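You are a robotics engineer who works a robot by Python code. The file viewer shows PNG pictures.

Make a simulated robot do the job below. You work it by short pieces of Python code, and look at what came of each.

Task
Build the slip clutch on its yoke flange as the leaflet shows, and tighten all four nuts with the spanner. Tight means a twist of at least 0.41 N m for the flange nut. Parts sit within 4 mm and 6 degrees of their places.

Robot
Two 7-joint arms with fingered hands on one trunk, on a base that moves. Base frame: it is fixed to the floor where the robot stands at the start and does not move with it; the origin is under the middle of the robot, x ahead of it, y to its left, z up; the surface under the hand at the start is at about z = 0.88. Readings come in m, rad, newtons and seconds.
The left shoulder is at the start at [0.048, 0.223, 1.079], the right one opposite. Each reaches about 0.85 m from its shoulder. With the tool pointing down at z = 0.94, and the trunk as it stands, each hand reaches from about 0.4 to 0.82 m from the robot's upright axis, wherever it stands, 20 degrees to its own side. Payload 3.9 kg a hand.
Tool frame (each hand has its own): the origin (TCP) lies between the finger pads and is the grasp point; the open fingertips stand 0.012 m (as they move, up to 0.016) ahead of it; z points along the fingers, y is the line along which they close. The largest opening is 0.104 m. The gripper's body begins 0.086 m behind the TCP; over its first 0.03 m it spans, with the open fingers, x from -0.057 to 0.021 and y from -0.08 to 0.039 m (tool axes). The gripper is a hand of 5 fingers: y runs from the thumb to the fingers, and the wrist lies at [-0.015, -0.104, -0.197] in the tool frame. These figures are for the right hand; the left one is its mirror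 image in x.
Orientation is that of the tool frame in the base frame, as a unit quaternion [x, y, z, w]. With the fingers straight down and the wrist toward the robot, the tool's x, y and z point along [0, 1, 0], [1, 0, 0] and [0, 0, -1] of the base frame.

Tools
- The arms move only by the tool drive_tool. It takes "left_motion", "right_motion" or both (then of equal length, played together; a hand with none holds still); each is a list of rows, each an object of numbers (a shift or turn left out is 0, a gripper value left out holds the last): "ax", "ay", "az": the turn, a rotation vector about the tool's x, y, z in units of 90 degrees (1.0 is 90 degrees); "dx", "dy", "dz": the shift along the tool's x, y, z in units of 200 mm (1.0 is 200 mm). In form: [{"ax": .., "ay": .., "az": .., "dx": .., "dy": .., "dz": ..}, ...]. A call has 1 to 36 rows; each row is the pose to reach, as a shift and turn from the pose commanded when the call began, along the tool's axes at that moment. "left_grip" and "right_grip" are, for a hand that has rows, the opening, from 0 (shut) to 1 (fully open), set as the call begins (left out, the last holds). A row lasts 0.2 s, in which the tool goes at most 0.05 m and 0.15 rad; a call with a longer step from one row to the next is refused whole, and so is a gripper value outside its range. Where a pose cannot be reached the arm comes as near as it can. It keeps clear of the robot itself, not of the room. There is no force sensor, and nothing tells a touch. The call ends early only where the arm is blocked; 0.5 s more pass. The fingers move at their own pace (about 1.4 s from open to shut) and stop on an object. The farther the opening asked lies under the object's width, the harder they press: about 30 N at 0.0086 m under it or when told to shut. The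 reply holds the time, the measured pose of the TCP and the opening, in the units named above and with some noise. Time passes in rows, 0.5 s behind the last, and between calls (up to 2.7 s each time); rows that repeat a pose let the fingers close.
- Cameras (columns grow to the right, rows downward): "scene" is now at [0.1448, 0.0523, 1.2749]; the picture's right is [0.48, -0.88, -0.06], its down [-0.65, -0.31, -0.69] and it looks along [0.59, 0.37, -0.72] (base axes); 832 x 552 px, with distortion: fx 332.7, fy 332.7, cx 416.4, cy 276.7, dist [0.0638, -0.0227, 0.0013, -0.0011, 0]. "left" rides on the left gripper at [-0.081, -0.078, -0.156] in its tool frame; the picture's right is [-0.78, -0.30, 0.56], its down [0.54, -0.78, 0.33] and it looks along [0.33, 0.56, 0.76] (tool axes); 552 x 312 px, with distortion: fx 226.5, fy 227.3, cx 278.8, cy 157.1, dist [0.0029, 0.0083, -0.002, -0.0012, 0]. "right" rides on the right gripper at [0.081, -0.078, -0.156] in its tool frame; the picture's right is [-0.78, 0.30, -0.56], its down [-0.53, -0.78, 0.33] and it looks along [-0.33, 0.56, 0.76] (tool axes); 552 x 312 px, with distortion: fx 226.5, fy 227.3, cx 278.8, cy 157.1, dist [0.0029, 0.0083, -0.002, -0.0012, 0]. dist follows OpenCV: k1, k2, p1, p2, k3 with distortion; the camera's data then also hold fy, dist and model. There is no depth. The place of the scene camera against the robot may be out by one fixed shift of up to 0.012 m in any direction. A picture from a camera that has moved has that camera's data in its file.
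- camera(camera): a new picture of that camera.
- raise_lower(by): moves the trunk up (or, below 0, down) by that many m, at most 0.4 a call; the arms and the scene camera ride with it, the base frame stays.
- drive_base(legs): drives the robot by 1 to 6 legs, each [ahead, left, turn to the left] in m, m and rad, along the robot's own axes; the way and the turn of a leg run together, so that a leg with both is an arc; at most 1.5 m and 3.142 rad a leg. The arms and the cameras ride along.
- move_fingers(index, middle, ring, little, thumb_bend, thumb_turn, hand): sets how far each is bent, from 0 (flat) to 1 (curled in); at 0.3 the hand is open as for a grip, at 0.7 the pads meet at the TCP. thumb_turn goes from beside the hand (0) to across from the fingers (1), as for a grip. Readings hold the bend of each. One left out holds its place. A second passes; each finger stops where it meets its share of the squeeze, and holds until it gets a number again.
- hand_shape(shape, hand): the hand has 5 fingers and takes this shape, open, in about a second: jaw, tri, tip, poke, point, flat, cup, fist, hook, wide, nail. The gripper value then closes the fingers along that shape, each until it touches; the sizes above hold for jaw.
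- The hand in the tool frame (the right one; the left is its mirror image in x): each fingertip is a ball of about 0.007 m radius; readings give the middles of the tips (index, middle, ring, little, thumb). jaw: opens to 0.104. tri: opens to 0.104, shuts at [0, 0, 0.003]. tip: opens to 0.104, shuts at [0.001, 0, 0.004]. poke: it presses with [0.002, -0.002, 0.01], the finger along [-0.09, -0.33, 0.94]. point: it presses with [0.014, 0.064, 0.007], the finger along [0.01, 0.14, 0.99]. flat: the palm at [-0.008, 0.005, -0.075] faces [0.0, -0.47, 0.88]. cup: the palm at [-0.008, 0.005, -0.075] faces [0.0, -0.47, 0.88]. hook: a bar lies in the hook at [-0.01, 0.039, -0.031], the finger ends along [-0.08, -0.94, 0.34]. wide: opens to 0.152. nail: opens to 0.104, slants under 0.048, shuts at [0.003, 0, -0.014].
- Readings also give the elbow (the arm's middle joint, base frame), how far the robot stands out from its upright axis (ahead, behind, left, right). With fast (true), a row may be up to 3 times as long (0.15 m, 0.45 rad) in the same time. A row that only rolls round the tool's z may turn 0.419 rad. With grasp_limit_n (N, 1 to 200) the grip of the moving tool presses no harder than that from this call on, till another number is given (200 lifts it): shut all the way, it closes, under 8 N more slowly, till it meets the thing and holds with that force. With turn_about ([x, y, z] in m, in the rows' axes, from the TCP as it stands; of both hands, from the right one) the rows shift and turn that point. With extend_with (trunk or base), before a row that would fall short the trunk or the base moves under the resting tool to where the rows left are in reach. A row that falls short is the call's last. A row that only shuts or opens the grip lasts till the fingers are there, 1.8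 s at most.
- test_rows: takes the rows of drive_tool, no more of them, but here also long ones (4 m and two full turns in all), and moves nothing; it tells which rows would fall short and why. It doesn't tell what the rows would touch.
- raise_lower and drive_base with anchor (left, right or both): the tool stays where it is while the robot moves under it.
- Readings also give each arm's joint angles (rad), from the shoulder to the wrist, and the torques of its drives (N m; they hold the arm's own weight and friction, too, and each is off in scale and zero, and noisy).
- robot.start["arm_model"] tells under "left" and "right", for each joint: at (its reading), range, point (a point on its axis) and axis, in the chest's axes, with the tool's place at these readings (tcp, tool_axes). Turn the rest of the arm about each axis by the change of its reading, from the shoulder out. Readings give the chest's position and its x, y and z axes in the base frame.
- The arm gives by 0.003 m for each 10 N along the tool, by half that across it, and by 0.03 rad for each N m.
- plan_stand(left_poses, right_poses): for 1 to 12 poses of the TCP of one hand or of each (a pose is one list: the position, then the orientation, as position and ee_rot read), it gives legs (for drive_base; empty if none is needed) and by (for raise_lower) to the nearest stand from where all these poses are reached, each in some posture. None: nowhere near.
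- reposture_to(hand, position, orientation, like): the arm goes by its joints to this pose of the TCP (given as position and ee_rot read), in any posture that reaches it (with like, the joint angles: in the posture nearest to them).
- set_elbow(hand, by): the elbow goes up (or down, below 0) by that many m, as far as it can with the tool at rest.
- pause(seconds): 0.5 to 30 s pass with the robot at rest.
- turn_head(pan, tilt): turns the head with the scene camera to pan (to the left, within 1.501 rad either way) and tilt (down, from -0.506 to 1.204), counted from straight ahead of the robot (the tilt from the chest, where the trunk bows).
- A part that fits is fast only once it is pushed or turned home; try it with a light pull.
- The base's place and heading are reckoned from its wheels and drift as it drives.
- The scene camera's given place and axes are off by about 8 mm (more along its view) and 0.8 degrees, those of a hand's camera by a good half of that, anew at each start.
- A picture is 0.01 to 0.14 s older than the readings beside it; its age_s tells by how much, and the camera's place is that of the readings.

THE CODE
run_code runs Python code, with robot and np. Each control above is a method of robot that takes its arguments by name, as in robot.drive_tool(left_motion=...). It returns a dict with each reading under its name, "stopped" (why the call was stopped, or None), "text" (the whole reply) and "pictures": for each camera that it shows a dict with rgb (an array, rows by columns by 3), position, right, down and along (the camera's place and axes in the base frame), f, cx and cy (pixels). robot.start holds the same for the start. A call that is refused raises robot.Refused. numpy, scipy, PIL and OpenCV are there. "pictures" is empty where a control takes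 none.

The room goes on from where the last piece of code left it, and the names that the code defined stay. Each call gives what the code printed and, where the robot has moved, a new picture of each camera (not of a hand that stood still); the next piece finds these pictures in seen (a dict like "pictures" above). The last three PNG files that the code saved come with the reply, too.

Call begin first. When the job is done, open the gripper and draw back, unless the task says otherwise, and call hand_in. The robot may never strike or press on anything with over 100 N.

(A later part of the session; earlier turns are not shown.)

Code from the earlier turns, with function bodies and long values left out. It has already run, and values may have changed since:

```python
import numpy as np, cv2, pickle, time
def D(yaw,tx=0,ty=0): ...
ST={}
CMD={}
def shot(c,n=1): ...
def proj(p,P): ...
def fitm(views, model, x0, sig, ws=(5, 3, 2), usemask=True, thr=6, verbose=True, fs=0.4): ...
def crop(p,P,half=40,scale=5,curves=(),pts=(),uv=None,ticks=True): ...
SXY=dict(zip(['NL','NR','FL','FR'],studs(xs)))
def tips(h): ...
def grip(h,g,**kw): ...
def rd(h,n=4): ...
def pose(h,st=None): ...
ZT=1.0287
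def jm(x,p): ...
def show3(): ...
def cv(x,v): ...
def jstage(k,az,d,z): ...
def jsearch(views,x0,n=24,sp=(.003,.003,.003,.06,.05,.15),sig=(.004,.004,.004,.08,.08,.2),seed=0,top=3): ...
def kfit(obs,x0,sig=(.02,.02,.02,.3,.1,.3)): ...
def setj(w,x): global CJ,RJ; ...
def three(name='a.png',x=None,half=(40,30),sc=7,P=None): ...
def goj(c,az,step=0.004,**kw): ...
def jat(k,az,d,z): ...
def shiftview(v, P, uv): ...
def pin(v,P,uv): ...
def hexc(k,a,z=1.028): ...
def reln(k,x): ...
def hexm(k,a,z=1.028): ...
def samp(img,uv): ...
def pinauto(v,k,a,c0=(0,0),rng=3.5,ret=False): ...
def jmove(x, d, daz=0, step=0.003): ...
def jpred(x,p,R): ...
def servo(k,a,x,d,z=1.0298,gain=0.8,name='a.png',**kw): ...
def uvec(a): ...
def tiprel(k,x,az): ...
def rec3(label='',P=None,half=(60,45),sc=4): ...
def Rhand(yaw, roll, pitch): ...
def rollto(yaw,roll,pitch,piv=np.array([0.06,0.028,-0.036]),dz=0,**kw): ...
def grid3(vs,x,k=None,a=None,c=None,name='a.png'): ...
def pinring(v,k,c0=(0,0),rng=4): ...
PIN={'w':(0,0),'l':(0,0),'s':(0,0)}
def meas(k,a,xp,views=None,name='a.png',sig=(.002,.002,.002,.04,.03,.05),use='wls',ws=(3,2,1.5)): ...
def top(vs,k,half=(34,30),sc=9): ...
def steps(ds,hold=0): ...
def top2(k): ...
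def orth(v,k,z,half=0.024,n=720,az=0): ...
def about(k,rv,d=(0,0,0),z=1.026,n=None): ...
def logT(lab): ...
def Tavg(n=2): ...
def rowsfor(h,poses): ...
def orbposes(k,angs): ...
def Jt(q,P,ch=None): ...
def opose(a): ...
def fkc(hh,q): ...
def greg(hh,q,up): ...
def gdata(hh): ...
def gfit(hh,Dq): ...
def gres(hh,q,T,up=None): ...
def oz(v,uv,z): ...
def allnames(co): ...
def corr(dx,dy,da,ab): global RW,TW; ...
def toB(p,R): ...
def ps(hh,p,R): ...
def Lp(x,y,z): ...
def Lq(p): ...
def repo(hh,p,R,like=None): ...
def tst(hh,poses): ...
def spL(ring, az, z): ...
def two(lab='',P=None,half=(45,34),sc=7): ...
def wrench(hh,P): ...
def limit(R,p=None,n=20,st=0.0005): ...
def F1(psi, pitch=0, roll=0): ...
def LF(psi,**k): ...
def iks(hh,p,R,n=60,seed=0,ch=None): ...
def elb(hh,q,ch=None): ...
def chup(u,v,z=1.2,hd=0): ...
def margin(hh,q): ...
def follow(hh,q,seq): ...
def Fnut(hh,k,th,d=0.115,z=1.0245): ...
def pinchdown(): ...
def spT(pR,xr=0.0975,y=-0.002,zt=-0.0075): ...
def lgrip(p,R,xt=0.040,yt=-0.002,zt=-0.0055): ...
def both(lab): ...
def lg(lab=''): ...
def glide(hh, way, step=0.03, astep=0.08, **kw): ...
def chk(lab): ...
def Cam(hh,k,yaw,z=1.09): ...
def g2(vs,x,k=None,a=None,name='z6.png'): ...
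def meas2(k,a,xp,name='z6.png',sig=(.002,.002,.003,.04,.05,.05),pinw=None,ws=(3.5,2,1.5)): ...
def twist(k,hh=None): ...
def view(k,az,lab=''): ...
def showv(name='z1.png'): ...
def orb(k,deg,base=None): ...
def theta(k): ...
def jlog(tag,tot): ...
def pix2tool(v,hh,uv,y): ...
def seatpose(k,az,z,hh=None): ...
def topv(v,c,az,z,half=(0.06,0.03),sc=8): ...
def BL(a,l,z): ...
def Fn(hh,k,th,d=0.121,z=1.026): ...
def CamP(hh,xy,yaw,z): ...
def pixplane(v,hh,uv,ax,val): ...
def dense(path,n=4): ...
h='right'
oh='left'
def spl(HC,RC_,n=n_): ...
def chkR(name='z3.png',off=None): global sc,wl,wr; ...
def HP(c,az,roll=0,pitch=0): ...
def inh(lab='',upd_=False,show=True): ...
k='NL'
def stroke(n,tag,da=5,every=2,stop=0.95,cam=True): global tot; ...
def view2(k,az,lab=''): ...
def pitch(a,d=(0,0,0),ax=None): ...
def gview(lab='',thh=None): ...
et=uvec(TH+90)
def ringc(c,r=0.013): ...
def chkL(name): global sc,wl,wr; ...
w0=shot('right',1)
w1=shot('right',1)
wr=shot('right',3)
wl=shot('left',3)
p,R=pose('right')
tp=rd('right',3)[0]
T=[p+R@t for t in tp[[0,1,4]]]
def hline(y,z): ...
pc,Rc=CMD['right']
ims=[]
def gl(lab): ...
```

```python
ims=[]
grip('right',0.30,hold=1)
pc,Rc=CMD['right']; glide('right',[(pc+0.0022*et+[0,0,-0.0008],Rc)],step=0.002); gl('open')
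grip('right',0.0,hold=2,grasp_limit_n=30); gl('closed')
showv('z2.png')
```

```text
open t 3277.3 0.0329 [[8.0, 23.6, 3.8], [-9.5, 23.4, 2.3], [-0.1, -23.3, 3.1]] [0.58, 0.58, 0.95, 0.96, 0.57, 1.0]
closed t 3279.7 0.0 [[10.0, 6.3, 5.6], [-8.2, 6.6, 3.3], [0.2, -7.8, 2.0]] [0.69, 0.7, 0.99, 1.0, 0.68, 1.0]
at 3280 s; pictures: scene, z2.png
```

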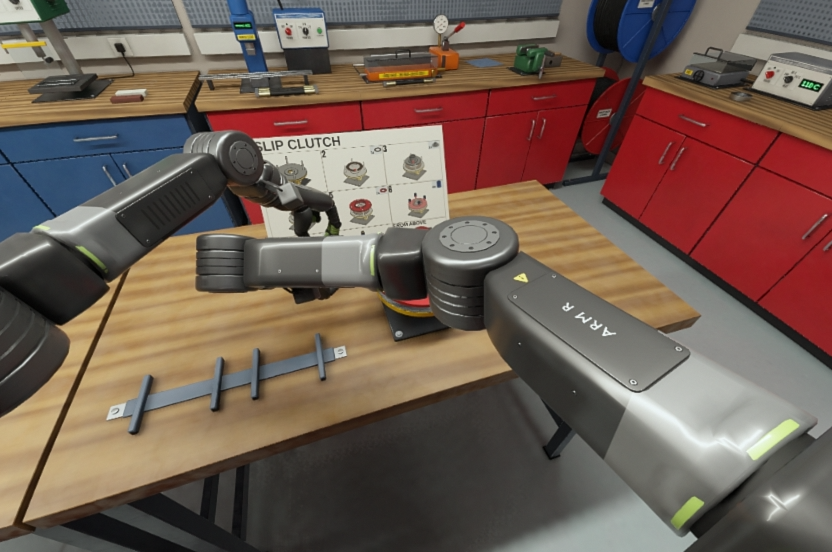

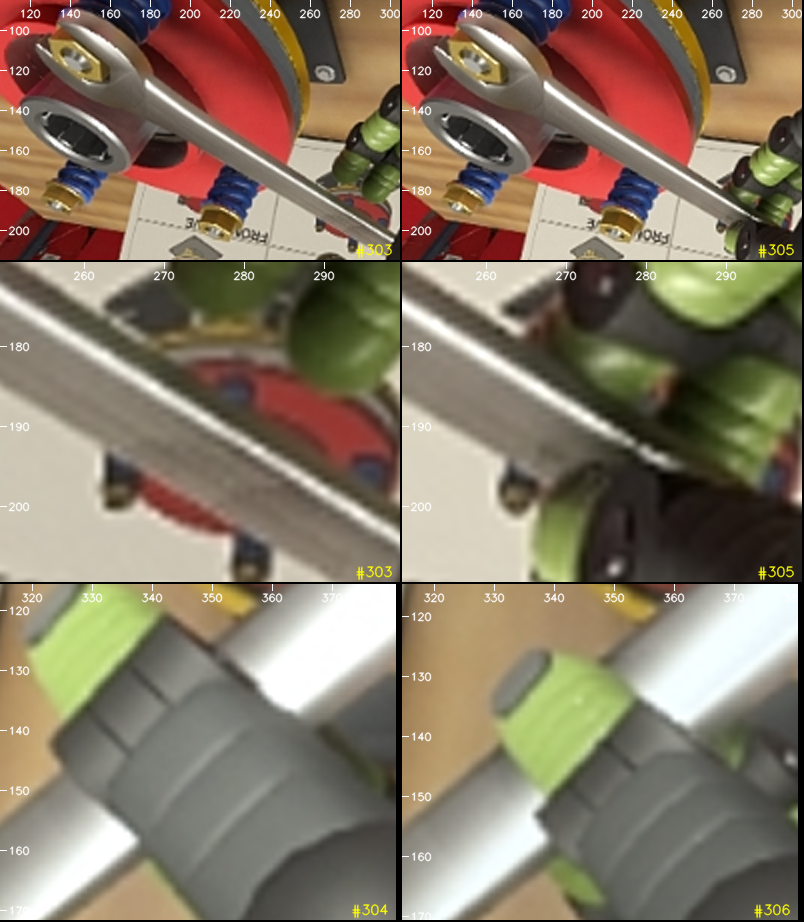

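```python
grip('left',0.42,hold=1,grasp_limit_n=30)
pl,Rl=CMD['left']; wayL=[(pl+[0,0,0.05],Rl),(pl+[0,-0.02,0.10],D(-45)),Cam('left','NL',-35,1.115)]
print(tst('left',wayL).split('\n')[0]); glide('left',wayL,step=0.025); grip('left',0.2)
PIN['l']=(2,6); ims=[]
def view2(k,az,lab=''):
    w=shot(h,1); ov=pinring(shot(oh,2),k,PIN['l']); PIN['l']=tuple(ov['pin']); print(lab,'p',(pose(h)[0]*1e3).round(1),'Ft,Fr,Fz,Mz,twist',twist(k).round(2),(tips(h)[[0,1,4]]*1e3).round(0).astype(int).tolist(),ov['pin'])
    ims.append([orth(ov,k,1.028,n=400,az=az),crop(w,np.r_[SXY[k],1.03],(33,29),6),crop(w,None,(25,16),8,uv=(275,192))]); return w,ov
view2(k,200,'on')
about(k,[0,0,-2.5]); xj=uvec(203); yj=uvec(293); steps([-0.0015*xj]); view2(k,200,'mid')
steps([[0,0,0.008]]); view2(k,200,'up8')
steps([[0,0,0.008]]); view2(k,200,'up16')
showv('z3.png')
```

```text
every row is in reach
on p [ 621.3  213.3 1020.9] Ft,Fr,Fz,Mz,twist [ 0.47 -0.19  1.07  0.03  0.09] [[9, 5, 4], [-10, 5, 3], [0, -8, 2]] [1.5 5.5]
mid p [ 624.3  210.  1021.4] Ft,Fr,Fz,Mz,twist [2.28 3.86 0.85 0.01 0.28] [[8, 4, 4], [-10, 5, 3], [0, -8, 2]] [1.75 6.5 ]
up8 p [ 625.3  209.3 1030.8] Ft,Fr,Fz,Mz,twist [ 1.01  1.86  2.36 -0.03  0.08] [[8, 7, 4], [-10, 5, 3], [0, -8, 2]] [1.75 5.75]
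up16 p [ 625.6  209.4 1036.4] Ft,Fr,Fz,Mz,twist [ 0.2  -0.19  2.68 -0.07 -0.04] [[8, 7, 4], [-10, 5, 3], [0, -8, 2]] [1.75 5.75]
at 3290 s; pictures: scene, right, left, z3.png
```

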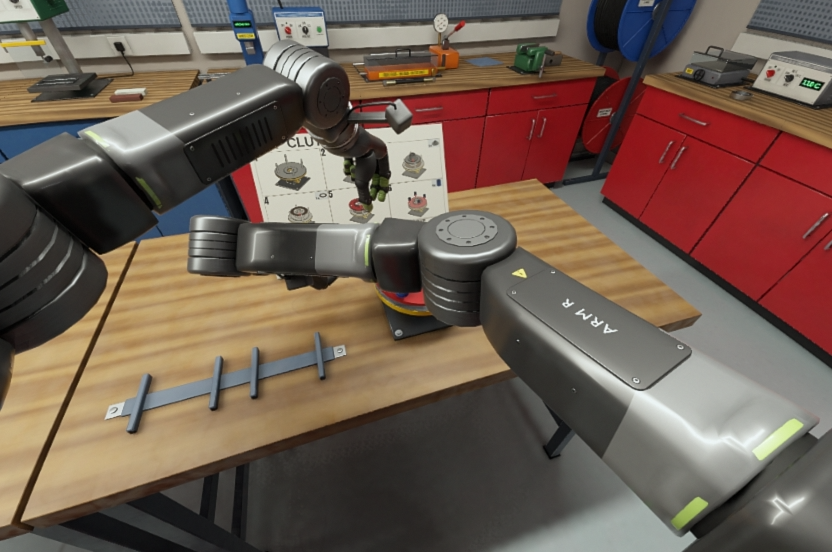

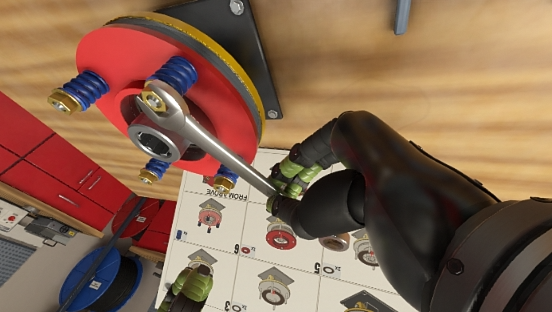

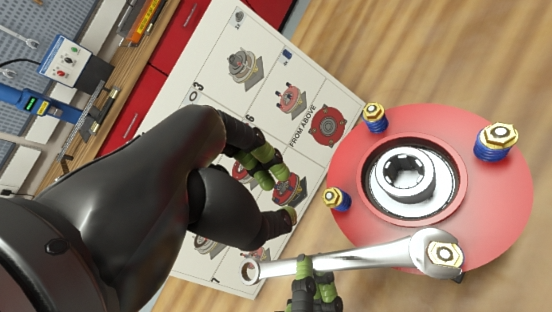

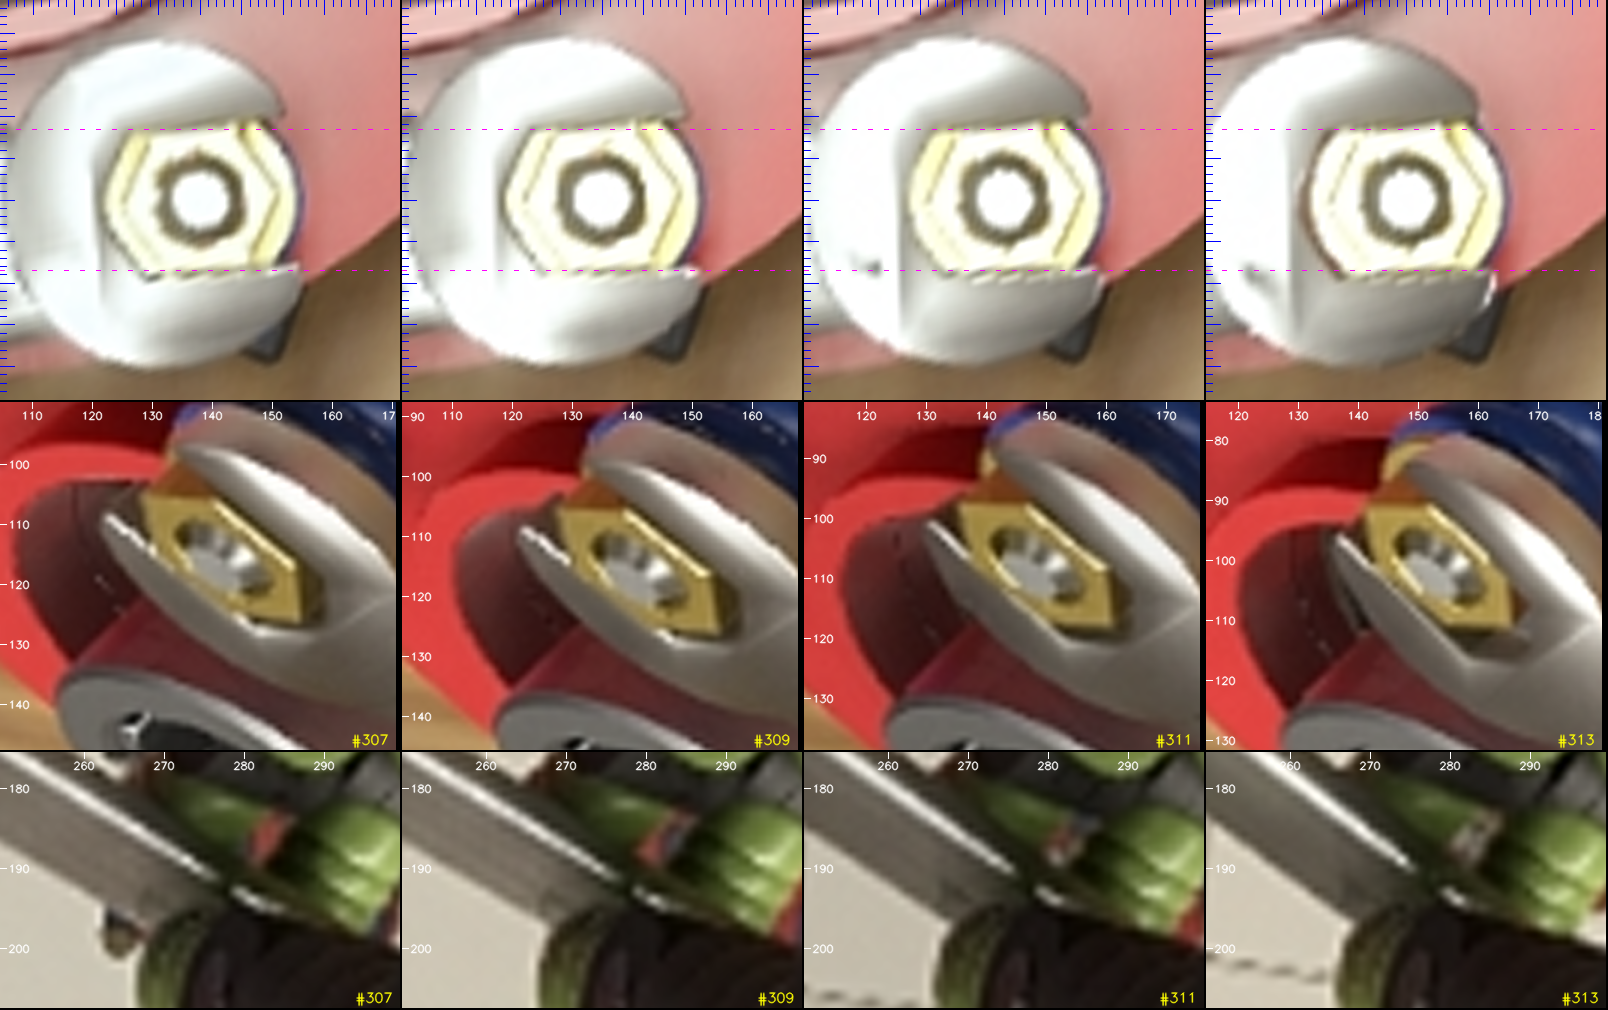

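```python
ims=[]
about(k,-4*xj+[0,0,0.8],z=1.025); view2(k,204,'roll')
about(k,-1.5*xj+[0,0,0.5],z=1.025,d=(0,0,0.002)); view2(k,204,'roll2')
showv('z1.png')
```

```text
roll p [ 623.8  211.  1040.7] Ft,Fr,Fz,Mz,twist [ 0.28 -1.23  1.95  0.    0.04] [[8, 7, 4], [-8, 6, 3], [0, -9, 2]] [1.75 5.5 ]
roll2 p [ 625.   211.8 1045. ] Ft,Fr,Fz,Mz,twist [-0.24 -0.17  0.94  0.02 -0.01] [[9, 4, 4], [-8, 6, 3], [-1, -9, 2]] [2.   5.75]
at 3292 s; pictures: scene, right, z1.png
```

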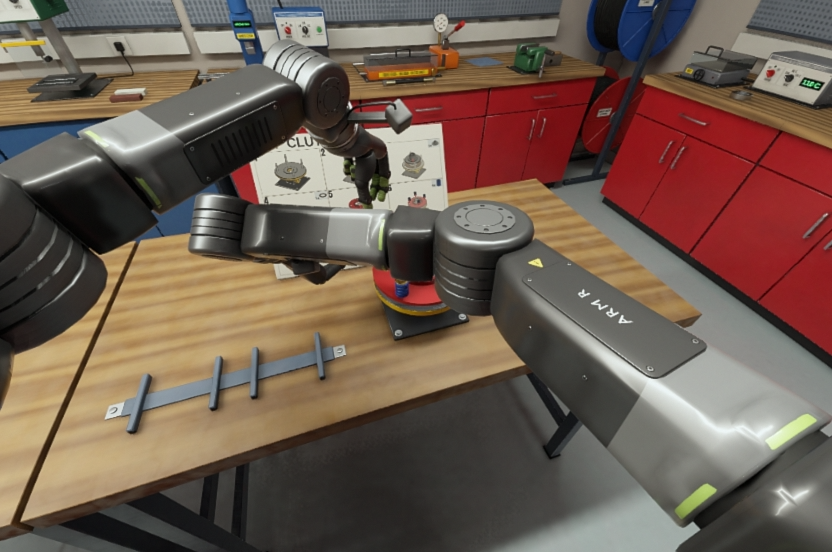

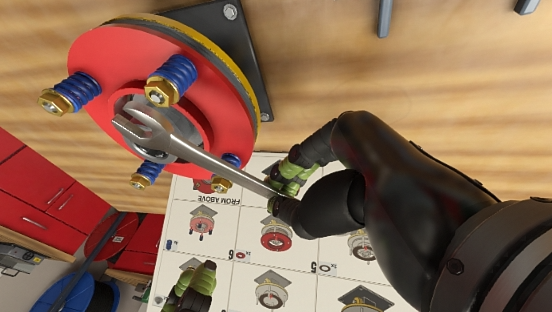

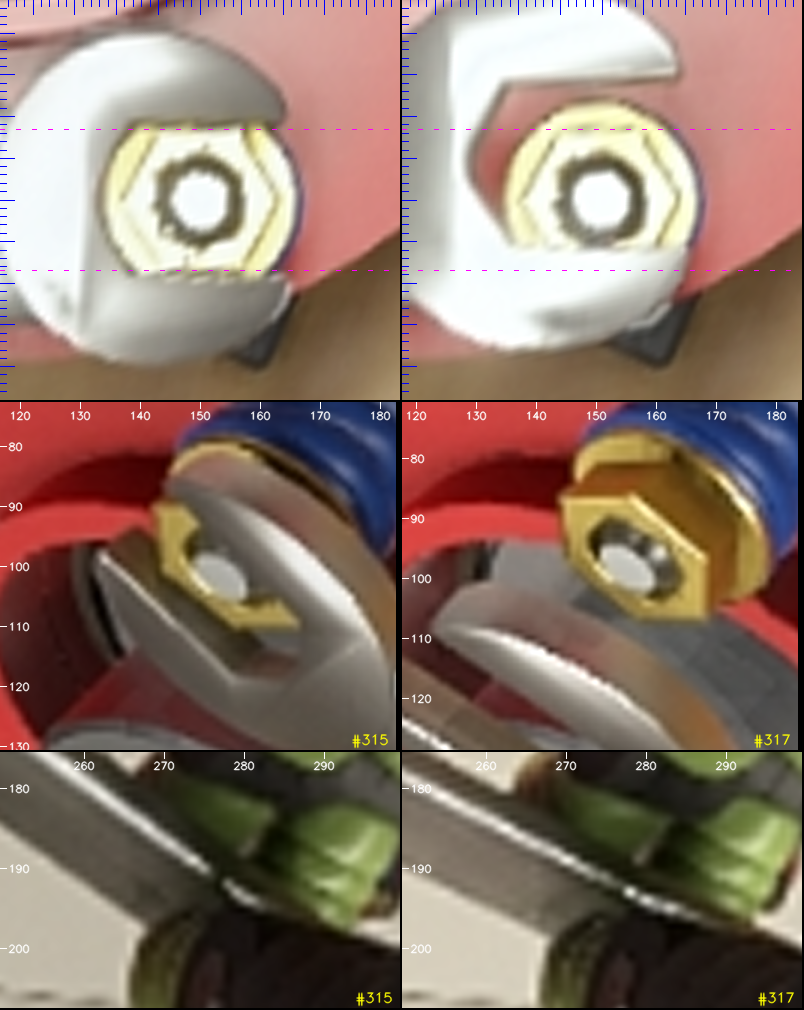

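```python
az0=264
print(tst(h,[orb(k,a) for a in (20,40,59)]).split('\n')[0])
glide(h,[orb(k,a) for a in np.linspace(0,59,9)[1:]],step=0.015,astep=0.07)
xj=uvec(az0); yj=uvec(az0+90); ims=[]
w,ov=view2(k,az0,'back')
w=shot('right',3); ov=pinring(shot(oh,3),k,PIN['l'])
ims.append([crop(w,None,(45,35),9,uv=(145,118))]); showv('z2.png')
```

```text
every row is in reach
back p [ 513.5  247.1 1043.3] Ft,Fr,Fz,Mz,twist [ 0.48 -0.08  0.78  0.08  0.14] [[8, 5, 4], [-8, 6, 3], [0, -8, 2]] [1. 6.]
at 3298 s; pictures: scene, right, z2.png
```

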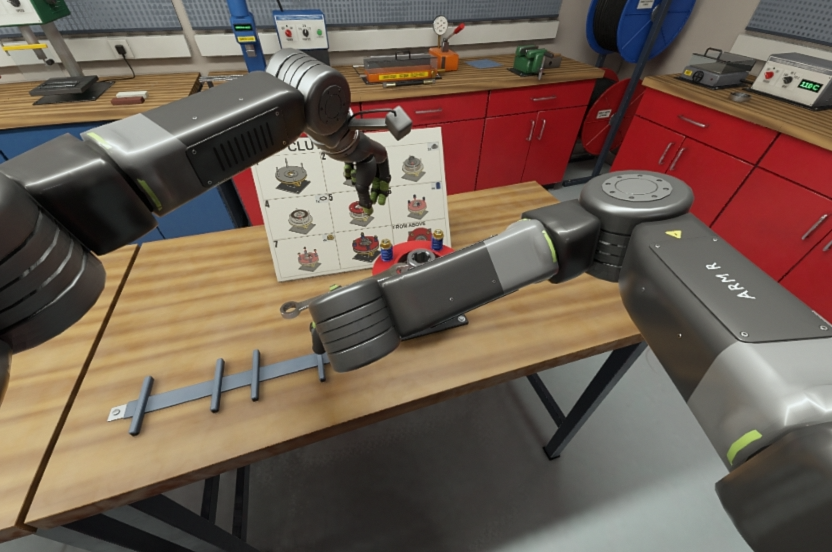

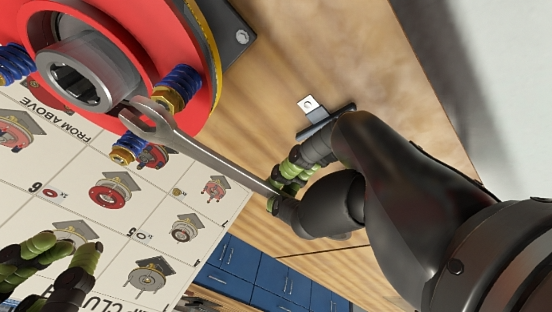

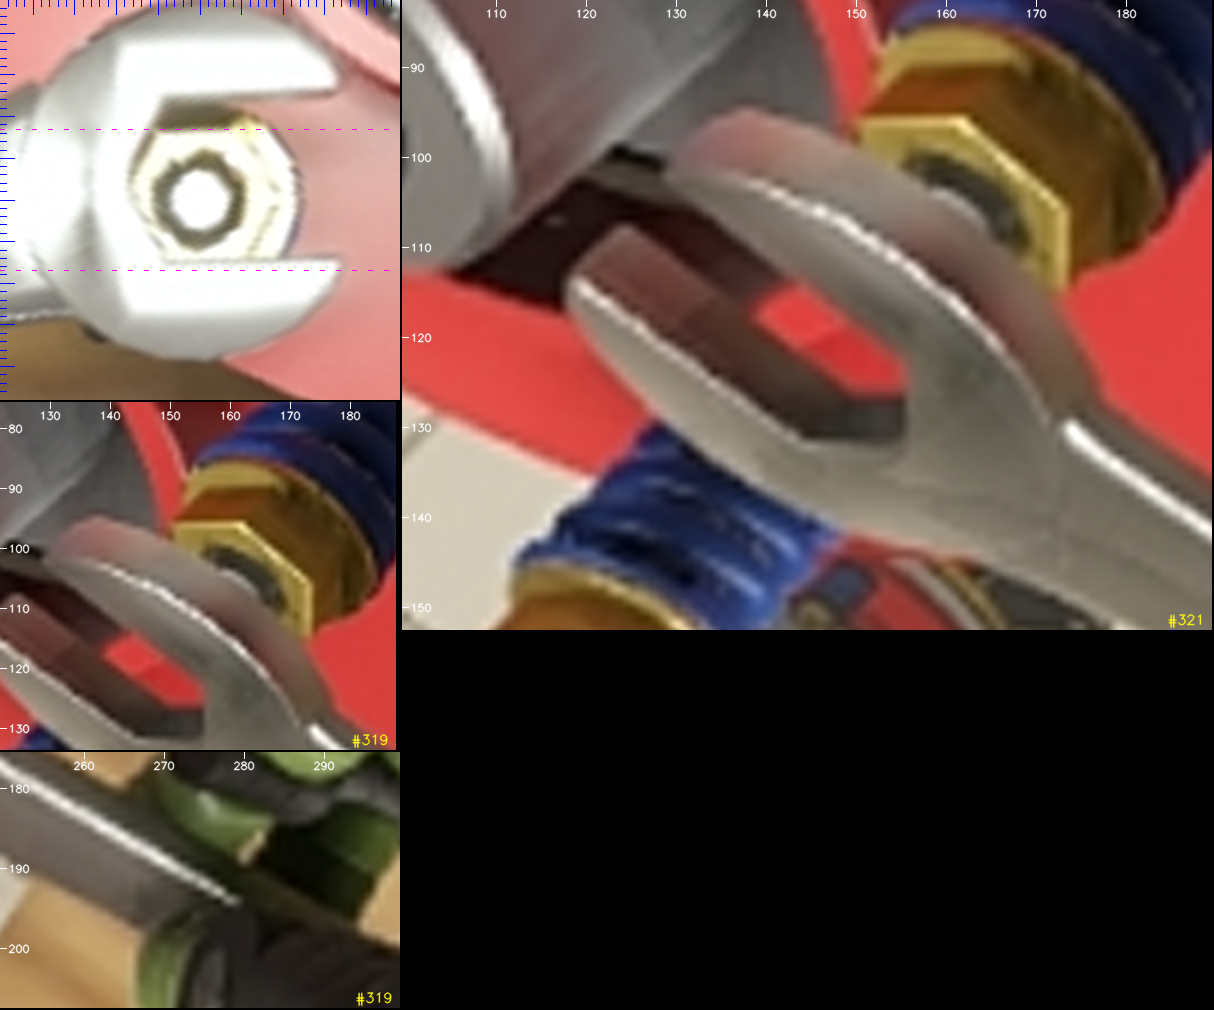

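```python
def ortho2px(v,k,az,x_,y_): return proj(v,(np.r_[SXY[k],1.028]+x_*1e-3*uvec(az)+y_*1e-3*uvec(az+90))[None])[0]
wp=pin(w,np.r_[SXY[k],ZT],(161.5,106.5)); print(wp['cx']-w['cx'],wp['cy']-w['cy'])
obs=[(wp,(17,-9,0),(128.5,101.5)),(wp,(17,-9,-7),(137,94.5)),(wp,(17,9,0),(118,114.5)),(wp,(17,9,-7),(124.5,107.5)),(wp,(-7.6,0,0),(155.5,131)),(wp,(-2.9,9,0),(144,131.5)),(ov,(17,9,0),ortho2px(ov,k,az0,16.8,13)),(ov,(17,-9,0),ortho2px(ov,k,az0,16.8,-7.6))]
x1=kfit(obs,np.r_[SXY[k],1.048,az0/100,0,0],sig=(.01,.01,.01,.1,.15,.15))
x2=fitm([wp,ov],jm,x1,[.002,.002,.003,.05,.08,.08],ws=(2.5,2,1.5),usemask=False,verbose=False)
def rp(x): az=x[3]*100; return np.degrees(x[4:6]@uvec(az)[:2]).round(1),np.degrees(x[4:6]@uvec(az+90)[:2]).round(1)
print('roll,nose-down',rp(x1),rp(x2)); reln(k,x2); setj(w,x2)
ims=[[crop(v,x2[:3],hh,s_,curves=cv(x2,v))] for v,hh,s_ in ((wp,(40,35),9),(ov,(30,30),10))]; showv('z3.png')
```

```text
5.983163632308958 2.689411611160807
[ 0.5379  0.1351  1.0472  2.6391 -0.0186 -0.022 ] [ 0.5 -0.8 -1.3  0.2 -0.6 -1.8 -0.5 -0.8  1.6  1.8  1.   1.5  0.6  0.3 -0.9 -0.5]
roll,nose-down (1.4, -0.9) (-1.7, -1.3)
nut top in jaw frame (mm) [  0.3  -2.  -19.4] az 266.6 tilt [-1.1  1.8]
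CJ [115.3  -7.3   4.8] n [-0.035 -0.991 -0.131] az-yaw 84.3
at 3298 s; pictures: z3.png
```

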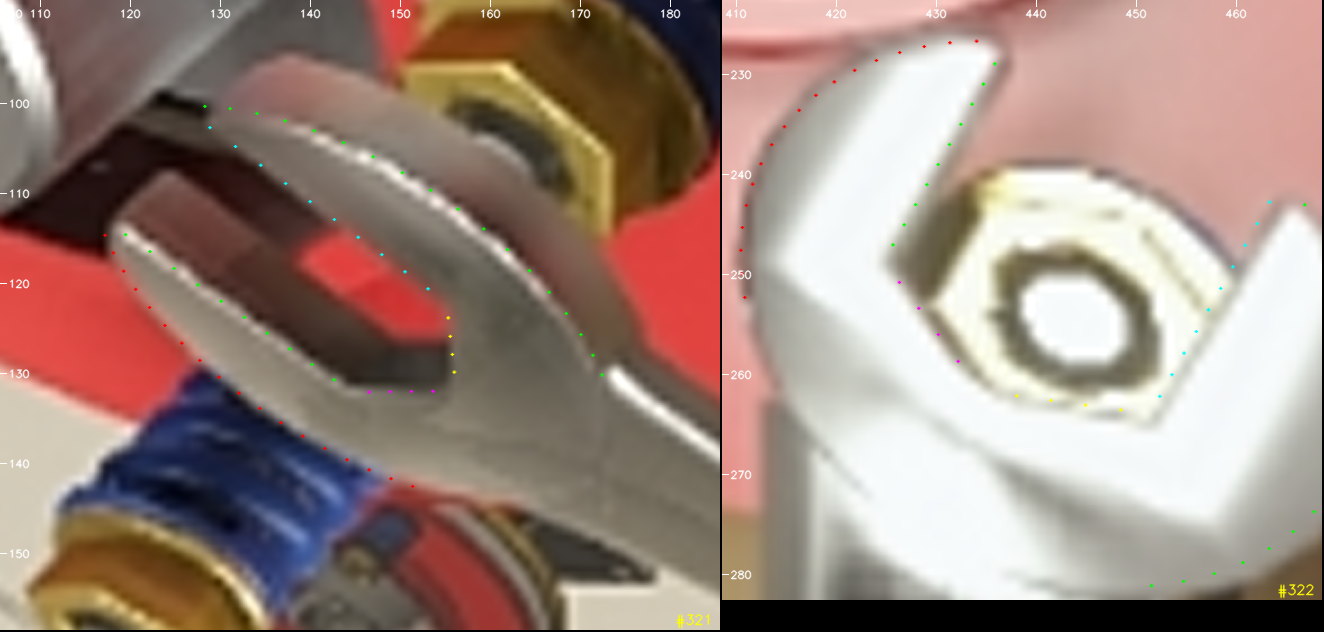

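```python
ims=[]
steps([-0.0045*xj-0.0024*yj+[0,0,-0.007]]); view2(k,az0,'a')
steps([[0,0,-0.004]]); view2(k,az0,'b')
showv('z1.png')
```

```text
a p [ 512.3  253.3 1036.3] Ft,Fr,Fz,Mz,twist [0.78 0.48 0.59 0.02 0.12] [[8, 5, 4], [-8, 6, 3], [0, -8, 2]] [1. 6.]
b p [ 509.8  254.2 1032.5] Ft,Fr,Fz,Mz,twist [1.02 0.46 0.28 0.02 0.15] [[10, 5, 4], [-9, 7, 3], [0, -8, 2]] [1.25 6.  ]
at 3300 s; pictures: scene, right, z1.png
```

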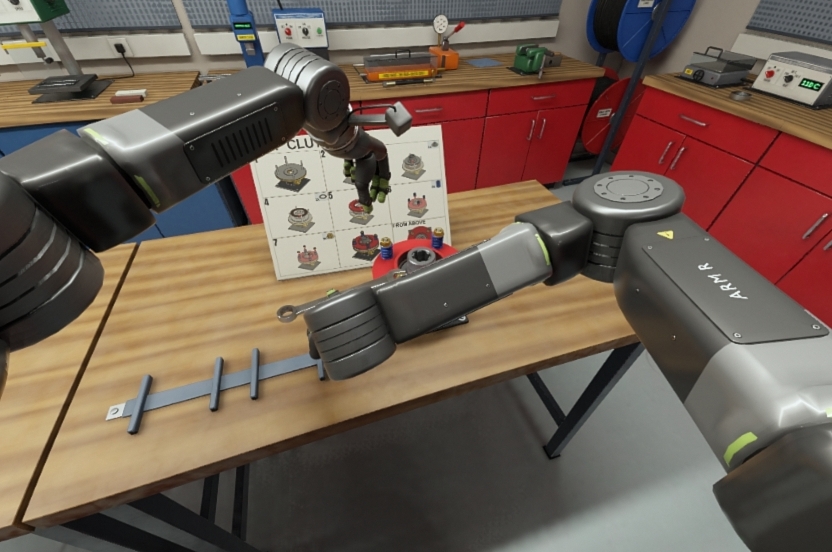

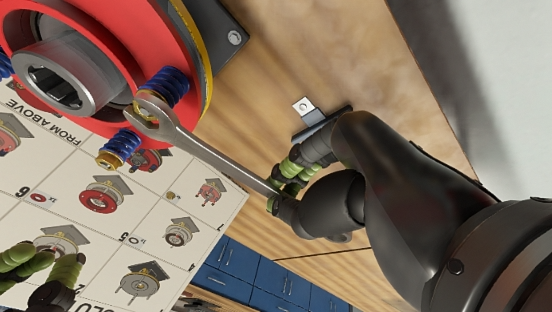

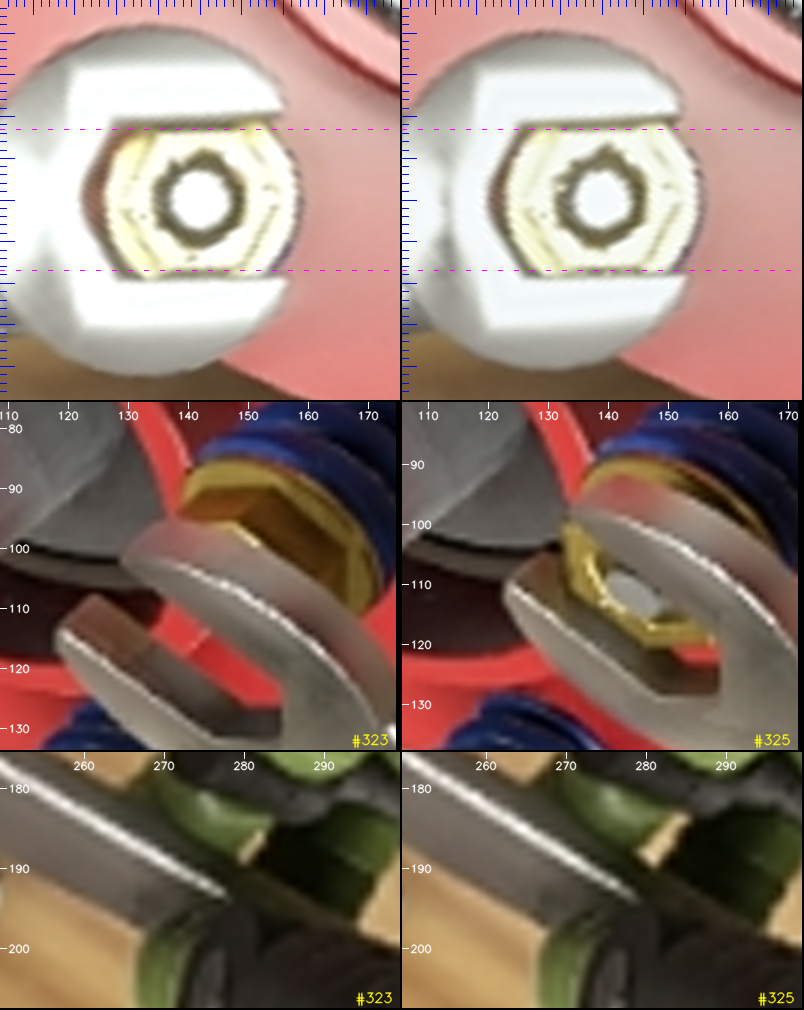

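```python
ims=[]
steps([0.001*xj+[0,0,-0.003]]); view2(k,az0,'a')
steps([0.001*yj+0.001*xj+[0,0,-0.0015],-0.001*yj+[0,0,-0.0015]]); view2(k,az0,'b')
showv('z2.png')
```

```text
a p [ 510.7  253.  1029.1] Ft,Fr,Fz,Mz,twist [0.94 0.57 0.58 0.05 0.16] [[10, 5, 4], [-9, 7, 3], [0, -8, 2]] [1. 6.]
b p [ 511.   250.9 1027.5] Ft,Fr,Fz,Mz,twist [0.24 1.13 0.63 0.09 0.12] [[10, 5, 4], [-9, 7, 3], [0, -8, 2]] [1. 6.]
at 3303 s; pictures: scene, right, z2.png
```

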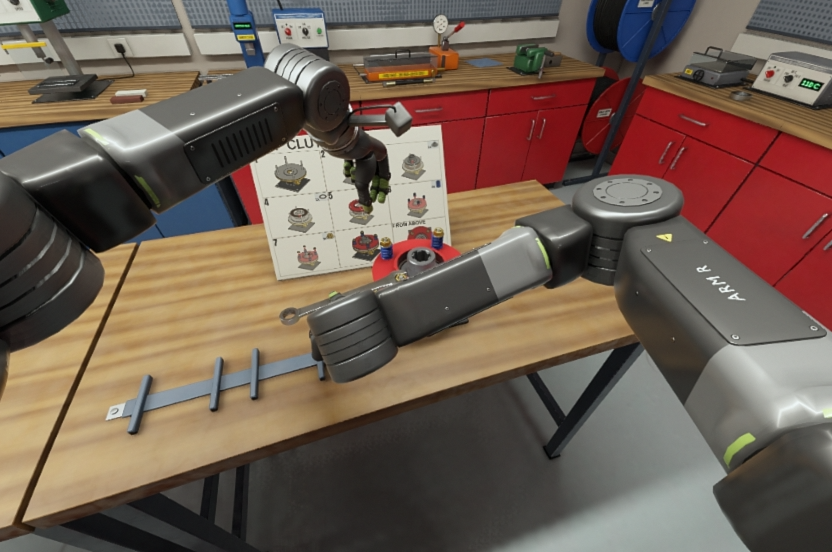

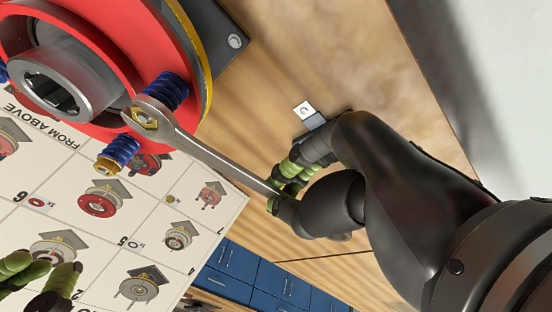

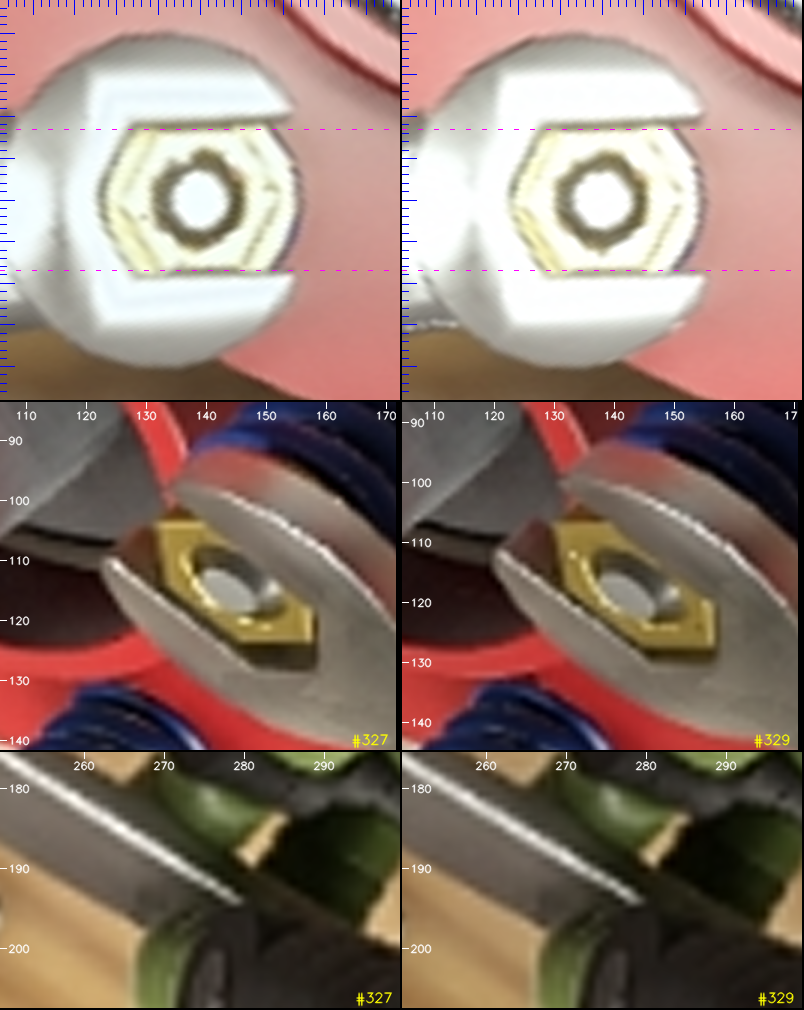

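```python
print(tst(h,[orb(k,-a) for a in range(6,78,6)]).split('\n')[0])
tot=0; ims=[]
stroke(9,'NL2',every=3)
showv('z3.png')
```

```text
every row is in reach
5 th 97.4 g [ 0.33 -0.84  0.79 -0.81 -0.51 -0.52  0.03] [ 3.9   2.44 -0.39  0.12  0.59] err [-2.4 -3.2 -2.1]
10 th 92.4 g [ 0.35  0.27  0.15 -0.75 -0.65 -0.54 -0.08] [ 4.66  2.01 -1.12 -0.01  0.54] err [-2.6 -3.7 -4.1]
15 th 87.4 g [ 1.15 -0.08  0.77 -1.29 -0.61 -0.21 -0.01] [4.19 1.45 0.39 0.09 0.59] err [-3.  -1.6 -2.5]
    p [ 540.7  253.6 1026.7] Ft,Fr,Fz,Mz,twist [4.19 1.45 0.39 0.09 0.59] [[10, 5, 4], [-9, 7, 3], [0, -8, 2]] [1.25 6.  ]
20 th 82.1 g [ 0.54  0.13  0.72 -1.06 -0.69 -0.41  0.01] [ 4.33  2.22 -0.07  0.1   0.61] err [-2.7 -3.1 -3.9]
25 th 78.1 g [ 1.12  0.36  1.03 -1.38 -0.97 -0.4  -0.03] [5.32 2.6  0.76 0.1  0.73] err [-4.8 -1.3 -2.7]
30 th 72.9 g [ 1.8   1.    0.63 -1.61 -0.96 -0.33 -0.03] [5.81 2.24 0.59 0.09 0.78] err [-4.3 -0.3 -4.2]
    p [ 570.3  247.7 1025. ] Ft,Fr,Fz,Mz,twist [5.81 2.24 0.59 0.09 0.78] [[10, 5, 4], [-9, 7, 3], [0, -8, 2]] [2.   5.25]
35 th 68.0 g [ 2.28  1.35  0.56 -1.53 -0.91 -0.09 -0.05] [5.07 1.31 1.51 0.06 0.66] err [-4.7 -0.6 -4.5]
40 th 63.0 g [ 1.5   2.02  0.39 -1.5  -1.27 -0.59 -0.2 ] [ 7.29  3.51  0.26 -0.02  0.85] err [-4.4  0.7 -3.8]
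45 th 58.2 g [ 1.74  1.77  0.48 -1.89 -1.34 -0.93 -0.22] [ 8.14  5.36 -0.14  0.05  1.02] err [-4.3  2.1 -2.7]
    p [ 598.   234.8 1026.5] Ft,Fr,Fz,Mz,twist [ 8.14  5.36 -0.14  0.05  1.02] [[9, 6, 6], [-9, 7, 3], [0, -8, 2]] [2. 5.]
at 3313 s; pictures: scene, right, z3.png
```

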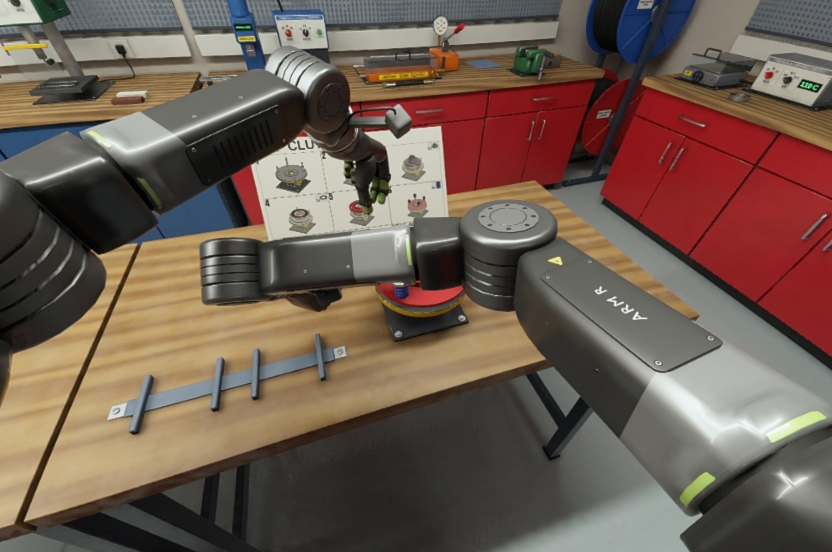

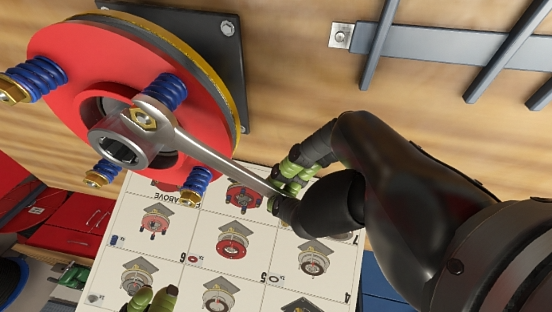

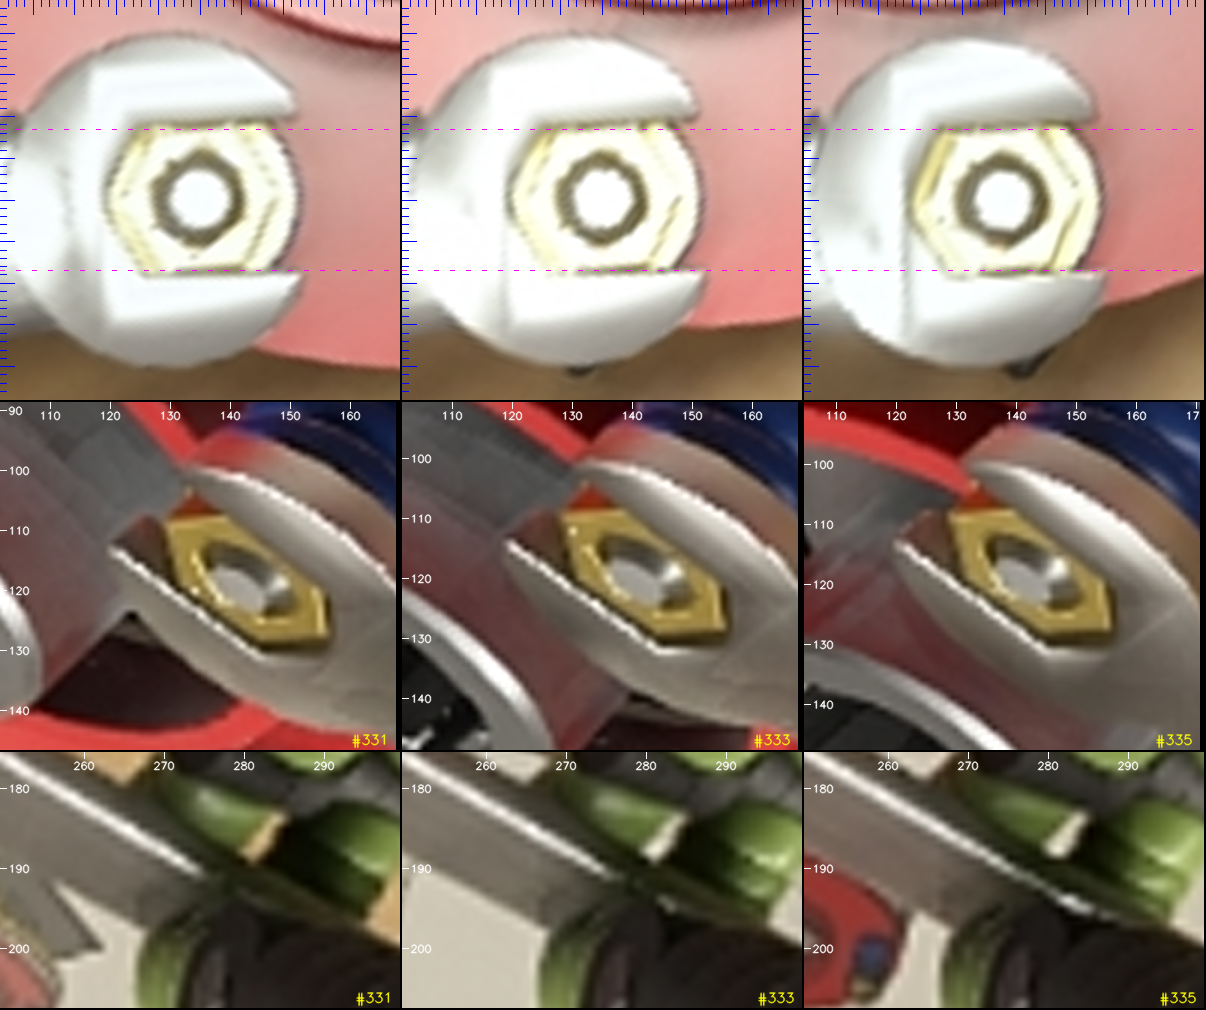

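```python
import inspect
ims=[]; stroke(2,'NL2',da=3,every=1,stop=1.25); showv('z1.png')
```

```text
48 th 55.3 g [ 1.92  2.74 -0.22 -1.88 -1.06  0.13 -0.01] [6.31 0.55 1.04 0.07 0.81] err [-4.4  2.4 -3. ]
    p [ 602.5  230.7 1026.2] Ft,Fr,Fz,Mz,twist [6.31 0.55 1.04 0.07 0.81] [[9, 5, 5], [-9, 7, 3], [0, -8, 2]] [0.75 7.5 ]
51 th 52.6 g [ 2.07  2.77 -0.47 -1.97 -1.33 -0.03 -0.1 ] [7.27 1.55 1.07 0.04 0.9 ] err [-5.2  2.3 -2.4]
    p [ 606.5  226.6 1026.8] Ft,Fr,Fz,Mz,twist [7.27 1.55 1.07 0.04 0.9 ] [[9, 5, 5], [-9, 7, 3], [0, -8, 2]] [1.  7.5]
at 3315 s; pictures: scene, right, z1.png
```

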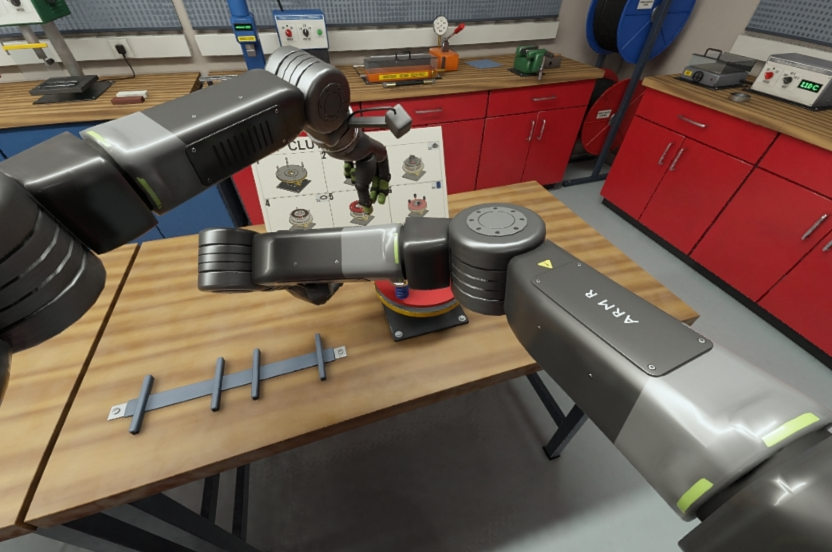

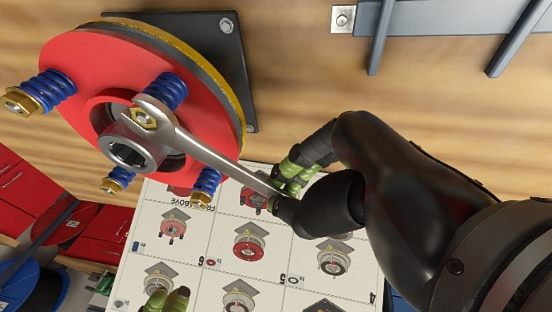

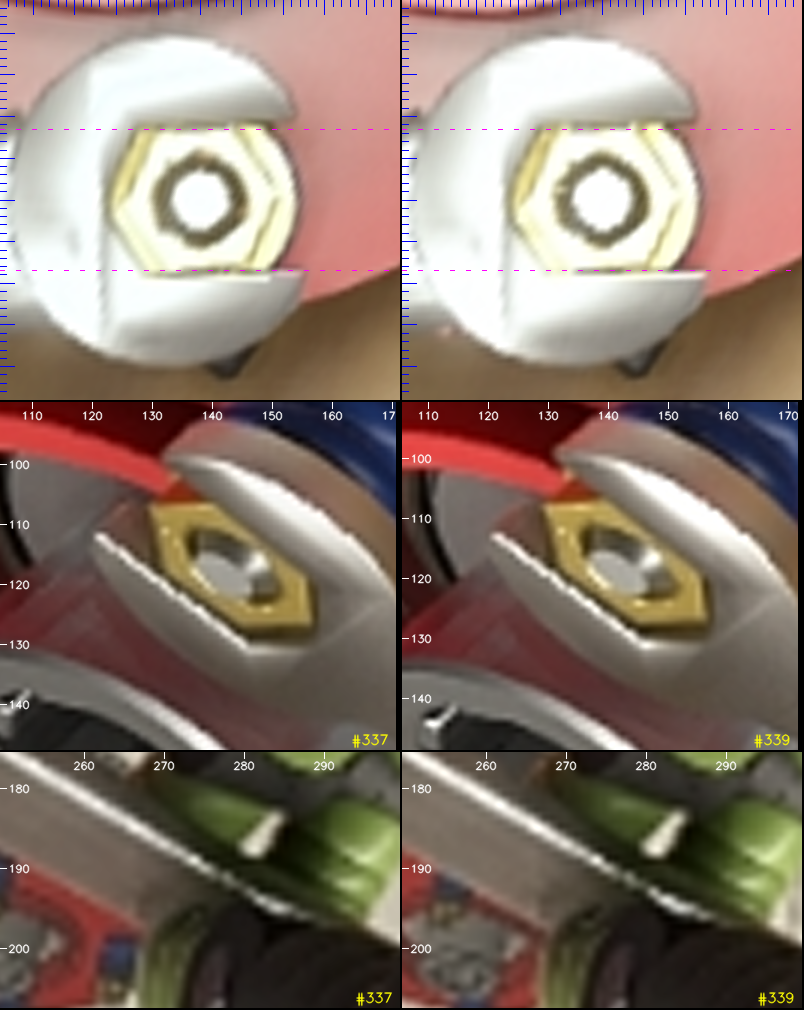

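```python
ims=[]; stroke(3,'NL2',da=3,every=1,stop=1.25); showv('z1.png')
```

```text
54 th 48.9 g [ 1.7   2.54 -0.37 -1.98 -1.38 -0.37 -0.11] [7.5  3.15 0.47 0.07 0.95] err [-4.   1.9 -4.2]
    p [ 612.3  222.  1025. ] Ft,Fr,Fz,Mz,twist [7.5  3.15 0.47 0.07 0.95] [[9, 5, 5], [-9, 7, 3], [0, -8, 2]] [1.  7.5]
57 th 46.0 g [ 1.72  3.72 -0.5  -1.69 -1.33 -0.34 -0.18] [ 7.88  2.71  0.37 -0.02  0.91] err [-3.4  2.8 -3.1]
    p [ 616.9  218.1 1026.1] Ft,Fr,Fz,Mz,twist [ 7.88  2.71  0.37 -0.02  0.91] [[10, 5, 5], [-10, 5, 3], [0, -8, 2]] [1.   7.25]
60 th 43.6 g [ 1.47  3.05 -0.26 -2.05 -1.2  -0.12 -0.05] [6.94 1.94 0.75 0.08 0.9 ] err [-3.8  4.1 -4.7]
    p [ 620.2  214.5 1024.5] Ft,Fr,Fz,Mz,twist [6.94 1.94 0.75 0.08 0.9 ] [[10, 5, 3], [-10, 5, 3], [0, -8, 2]] [1.25 5.5 ]
at 3318 s; pictures: scene, right, z1.png
```

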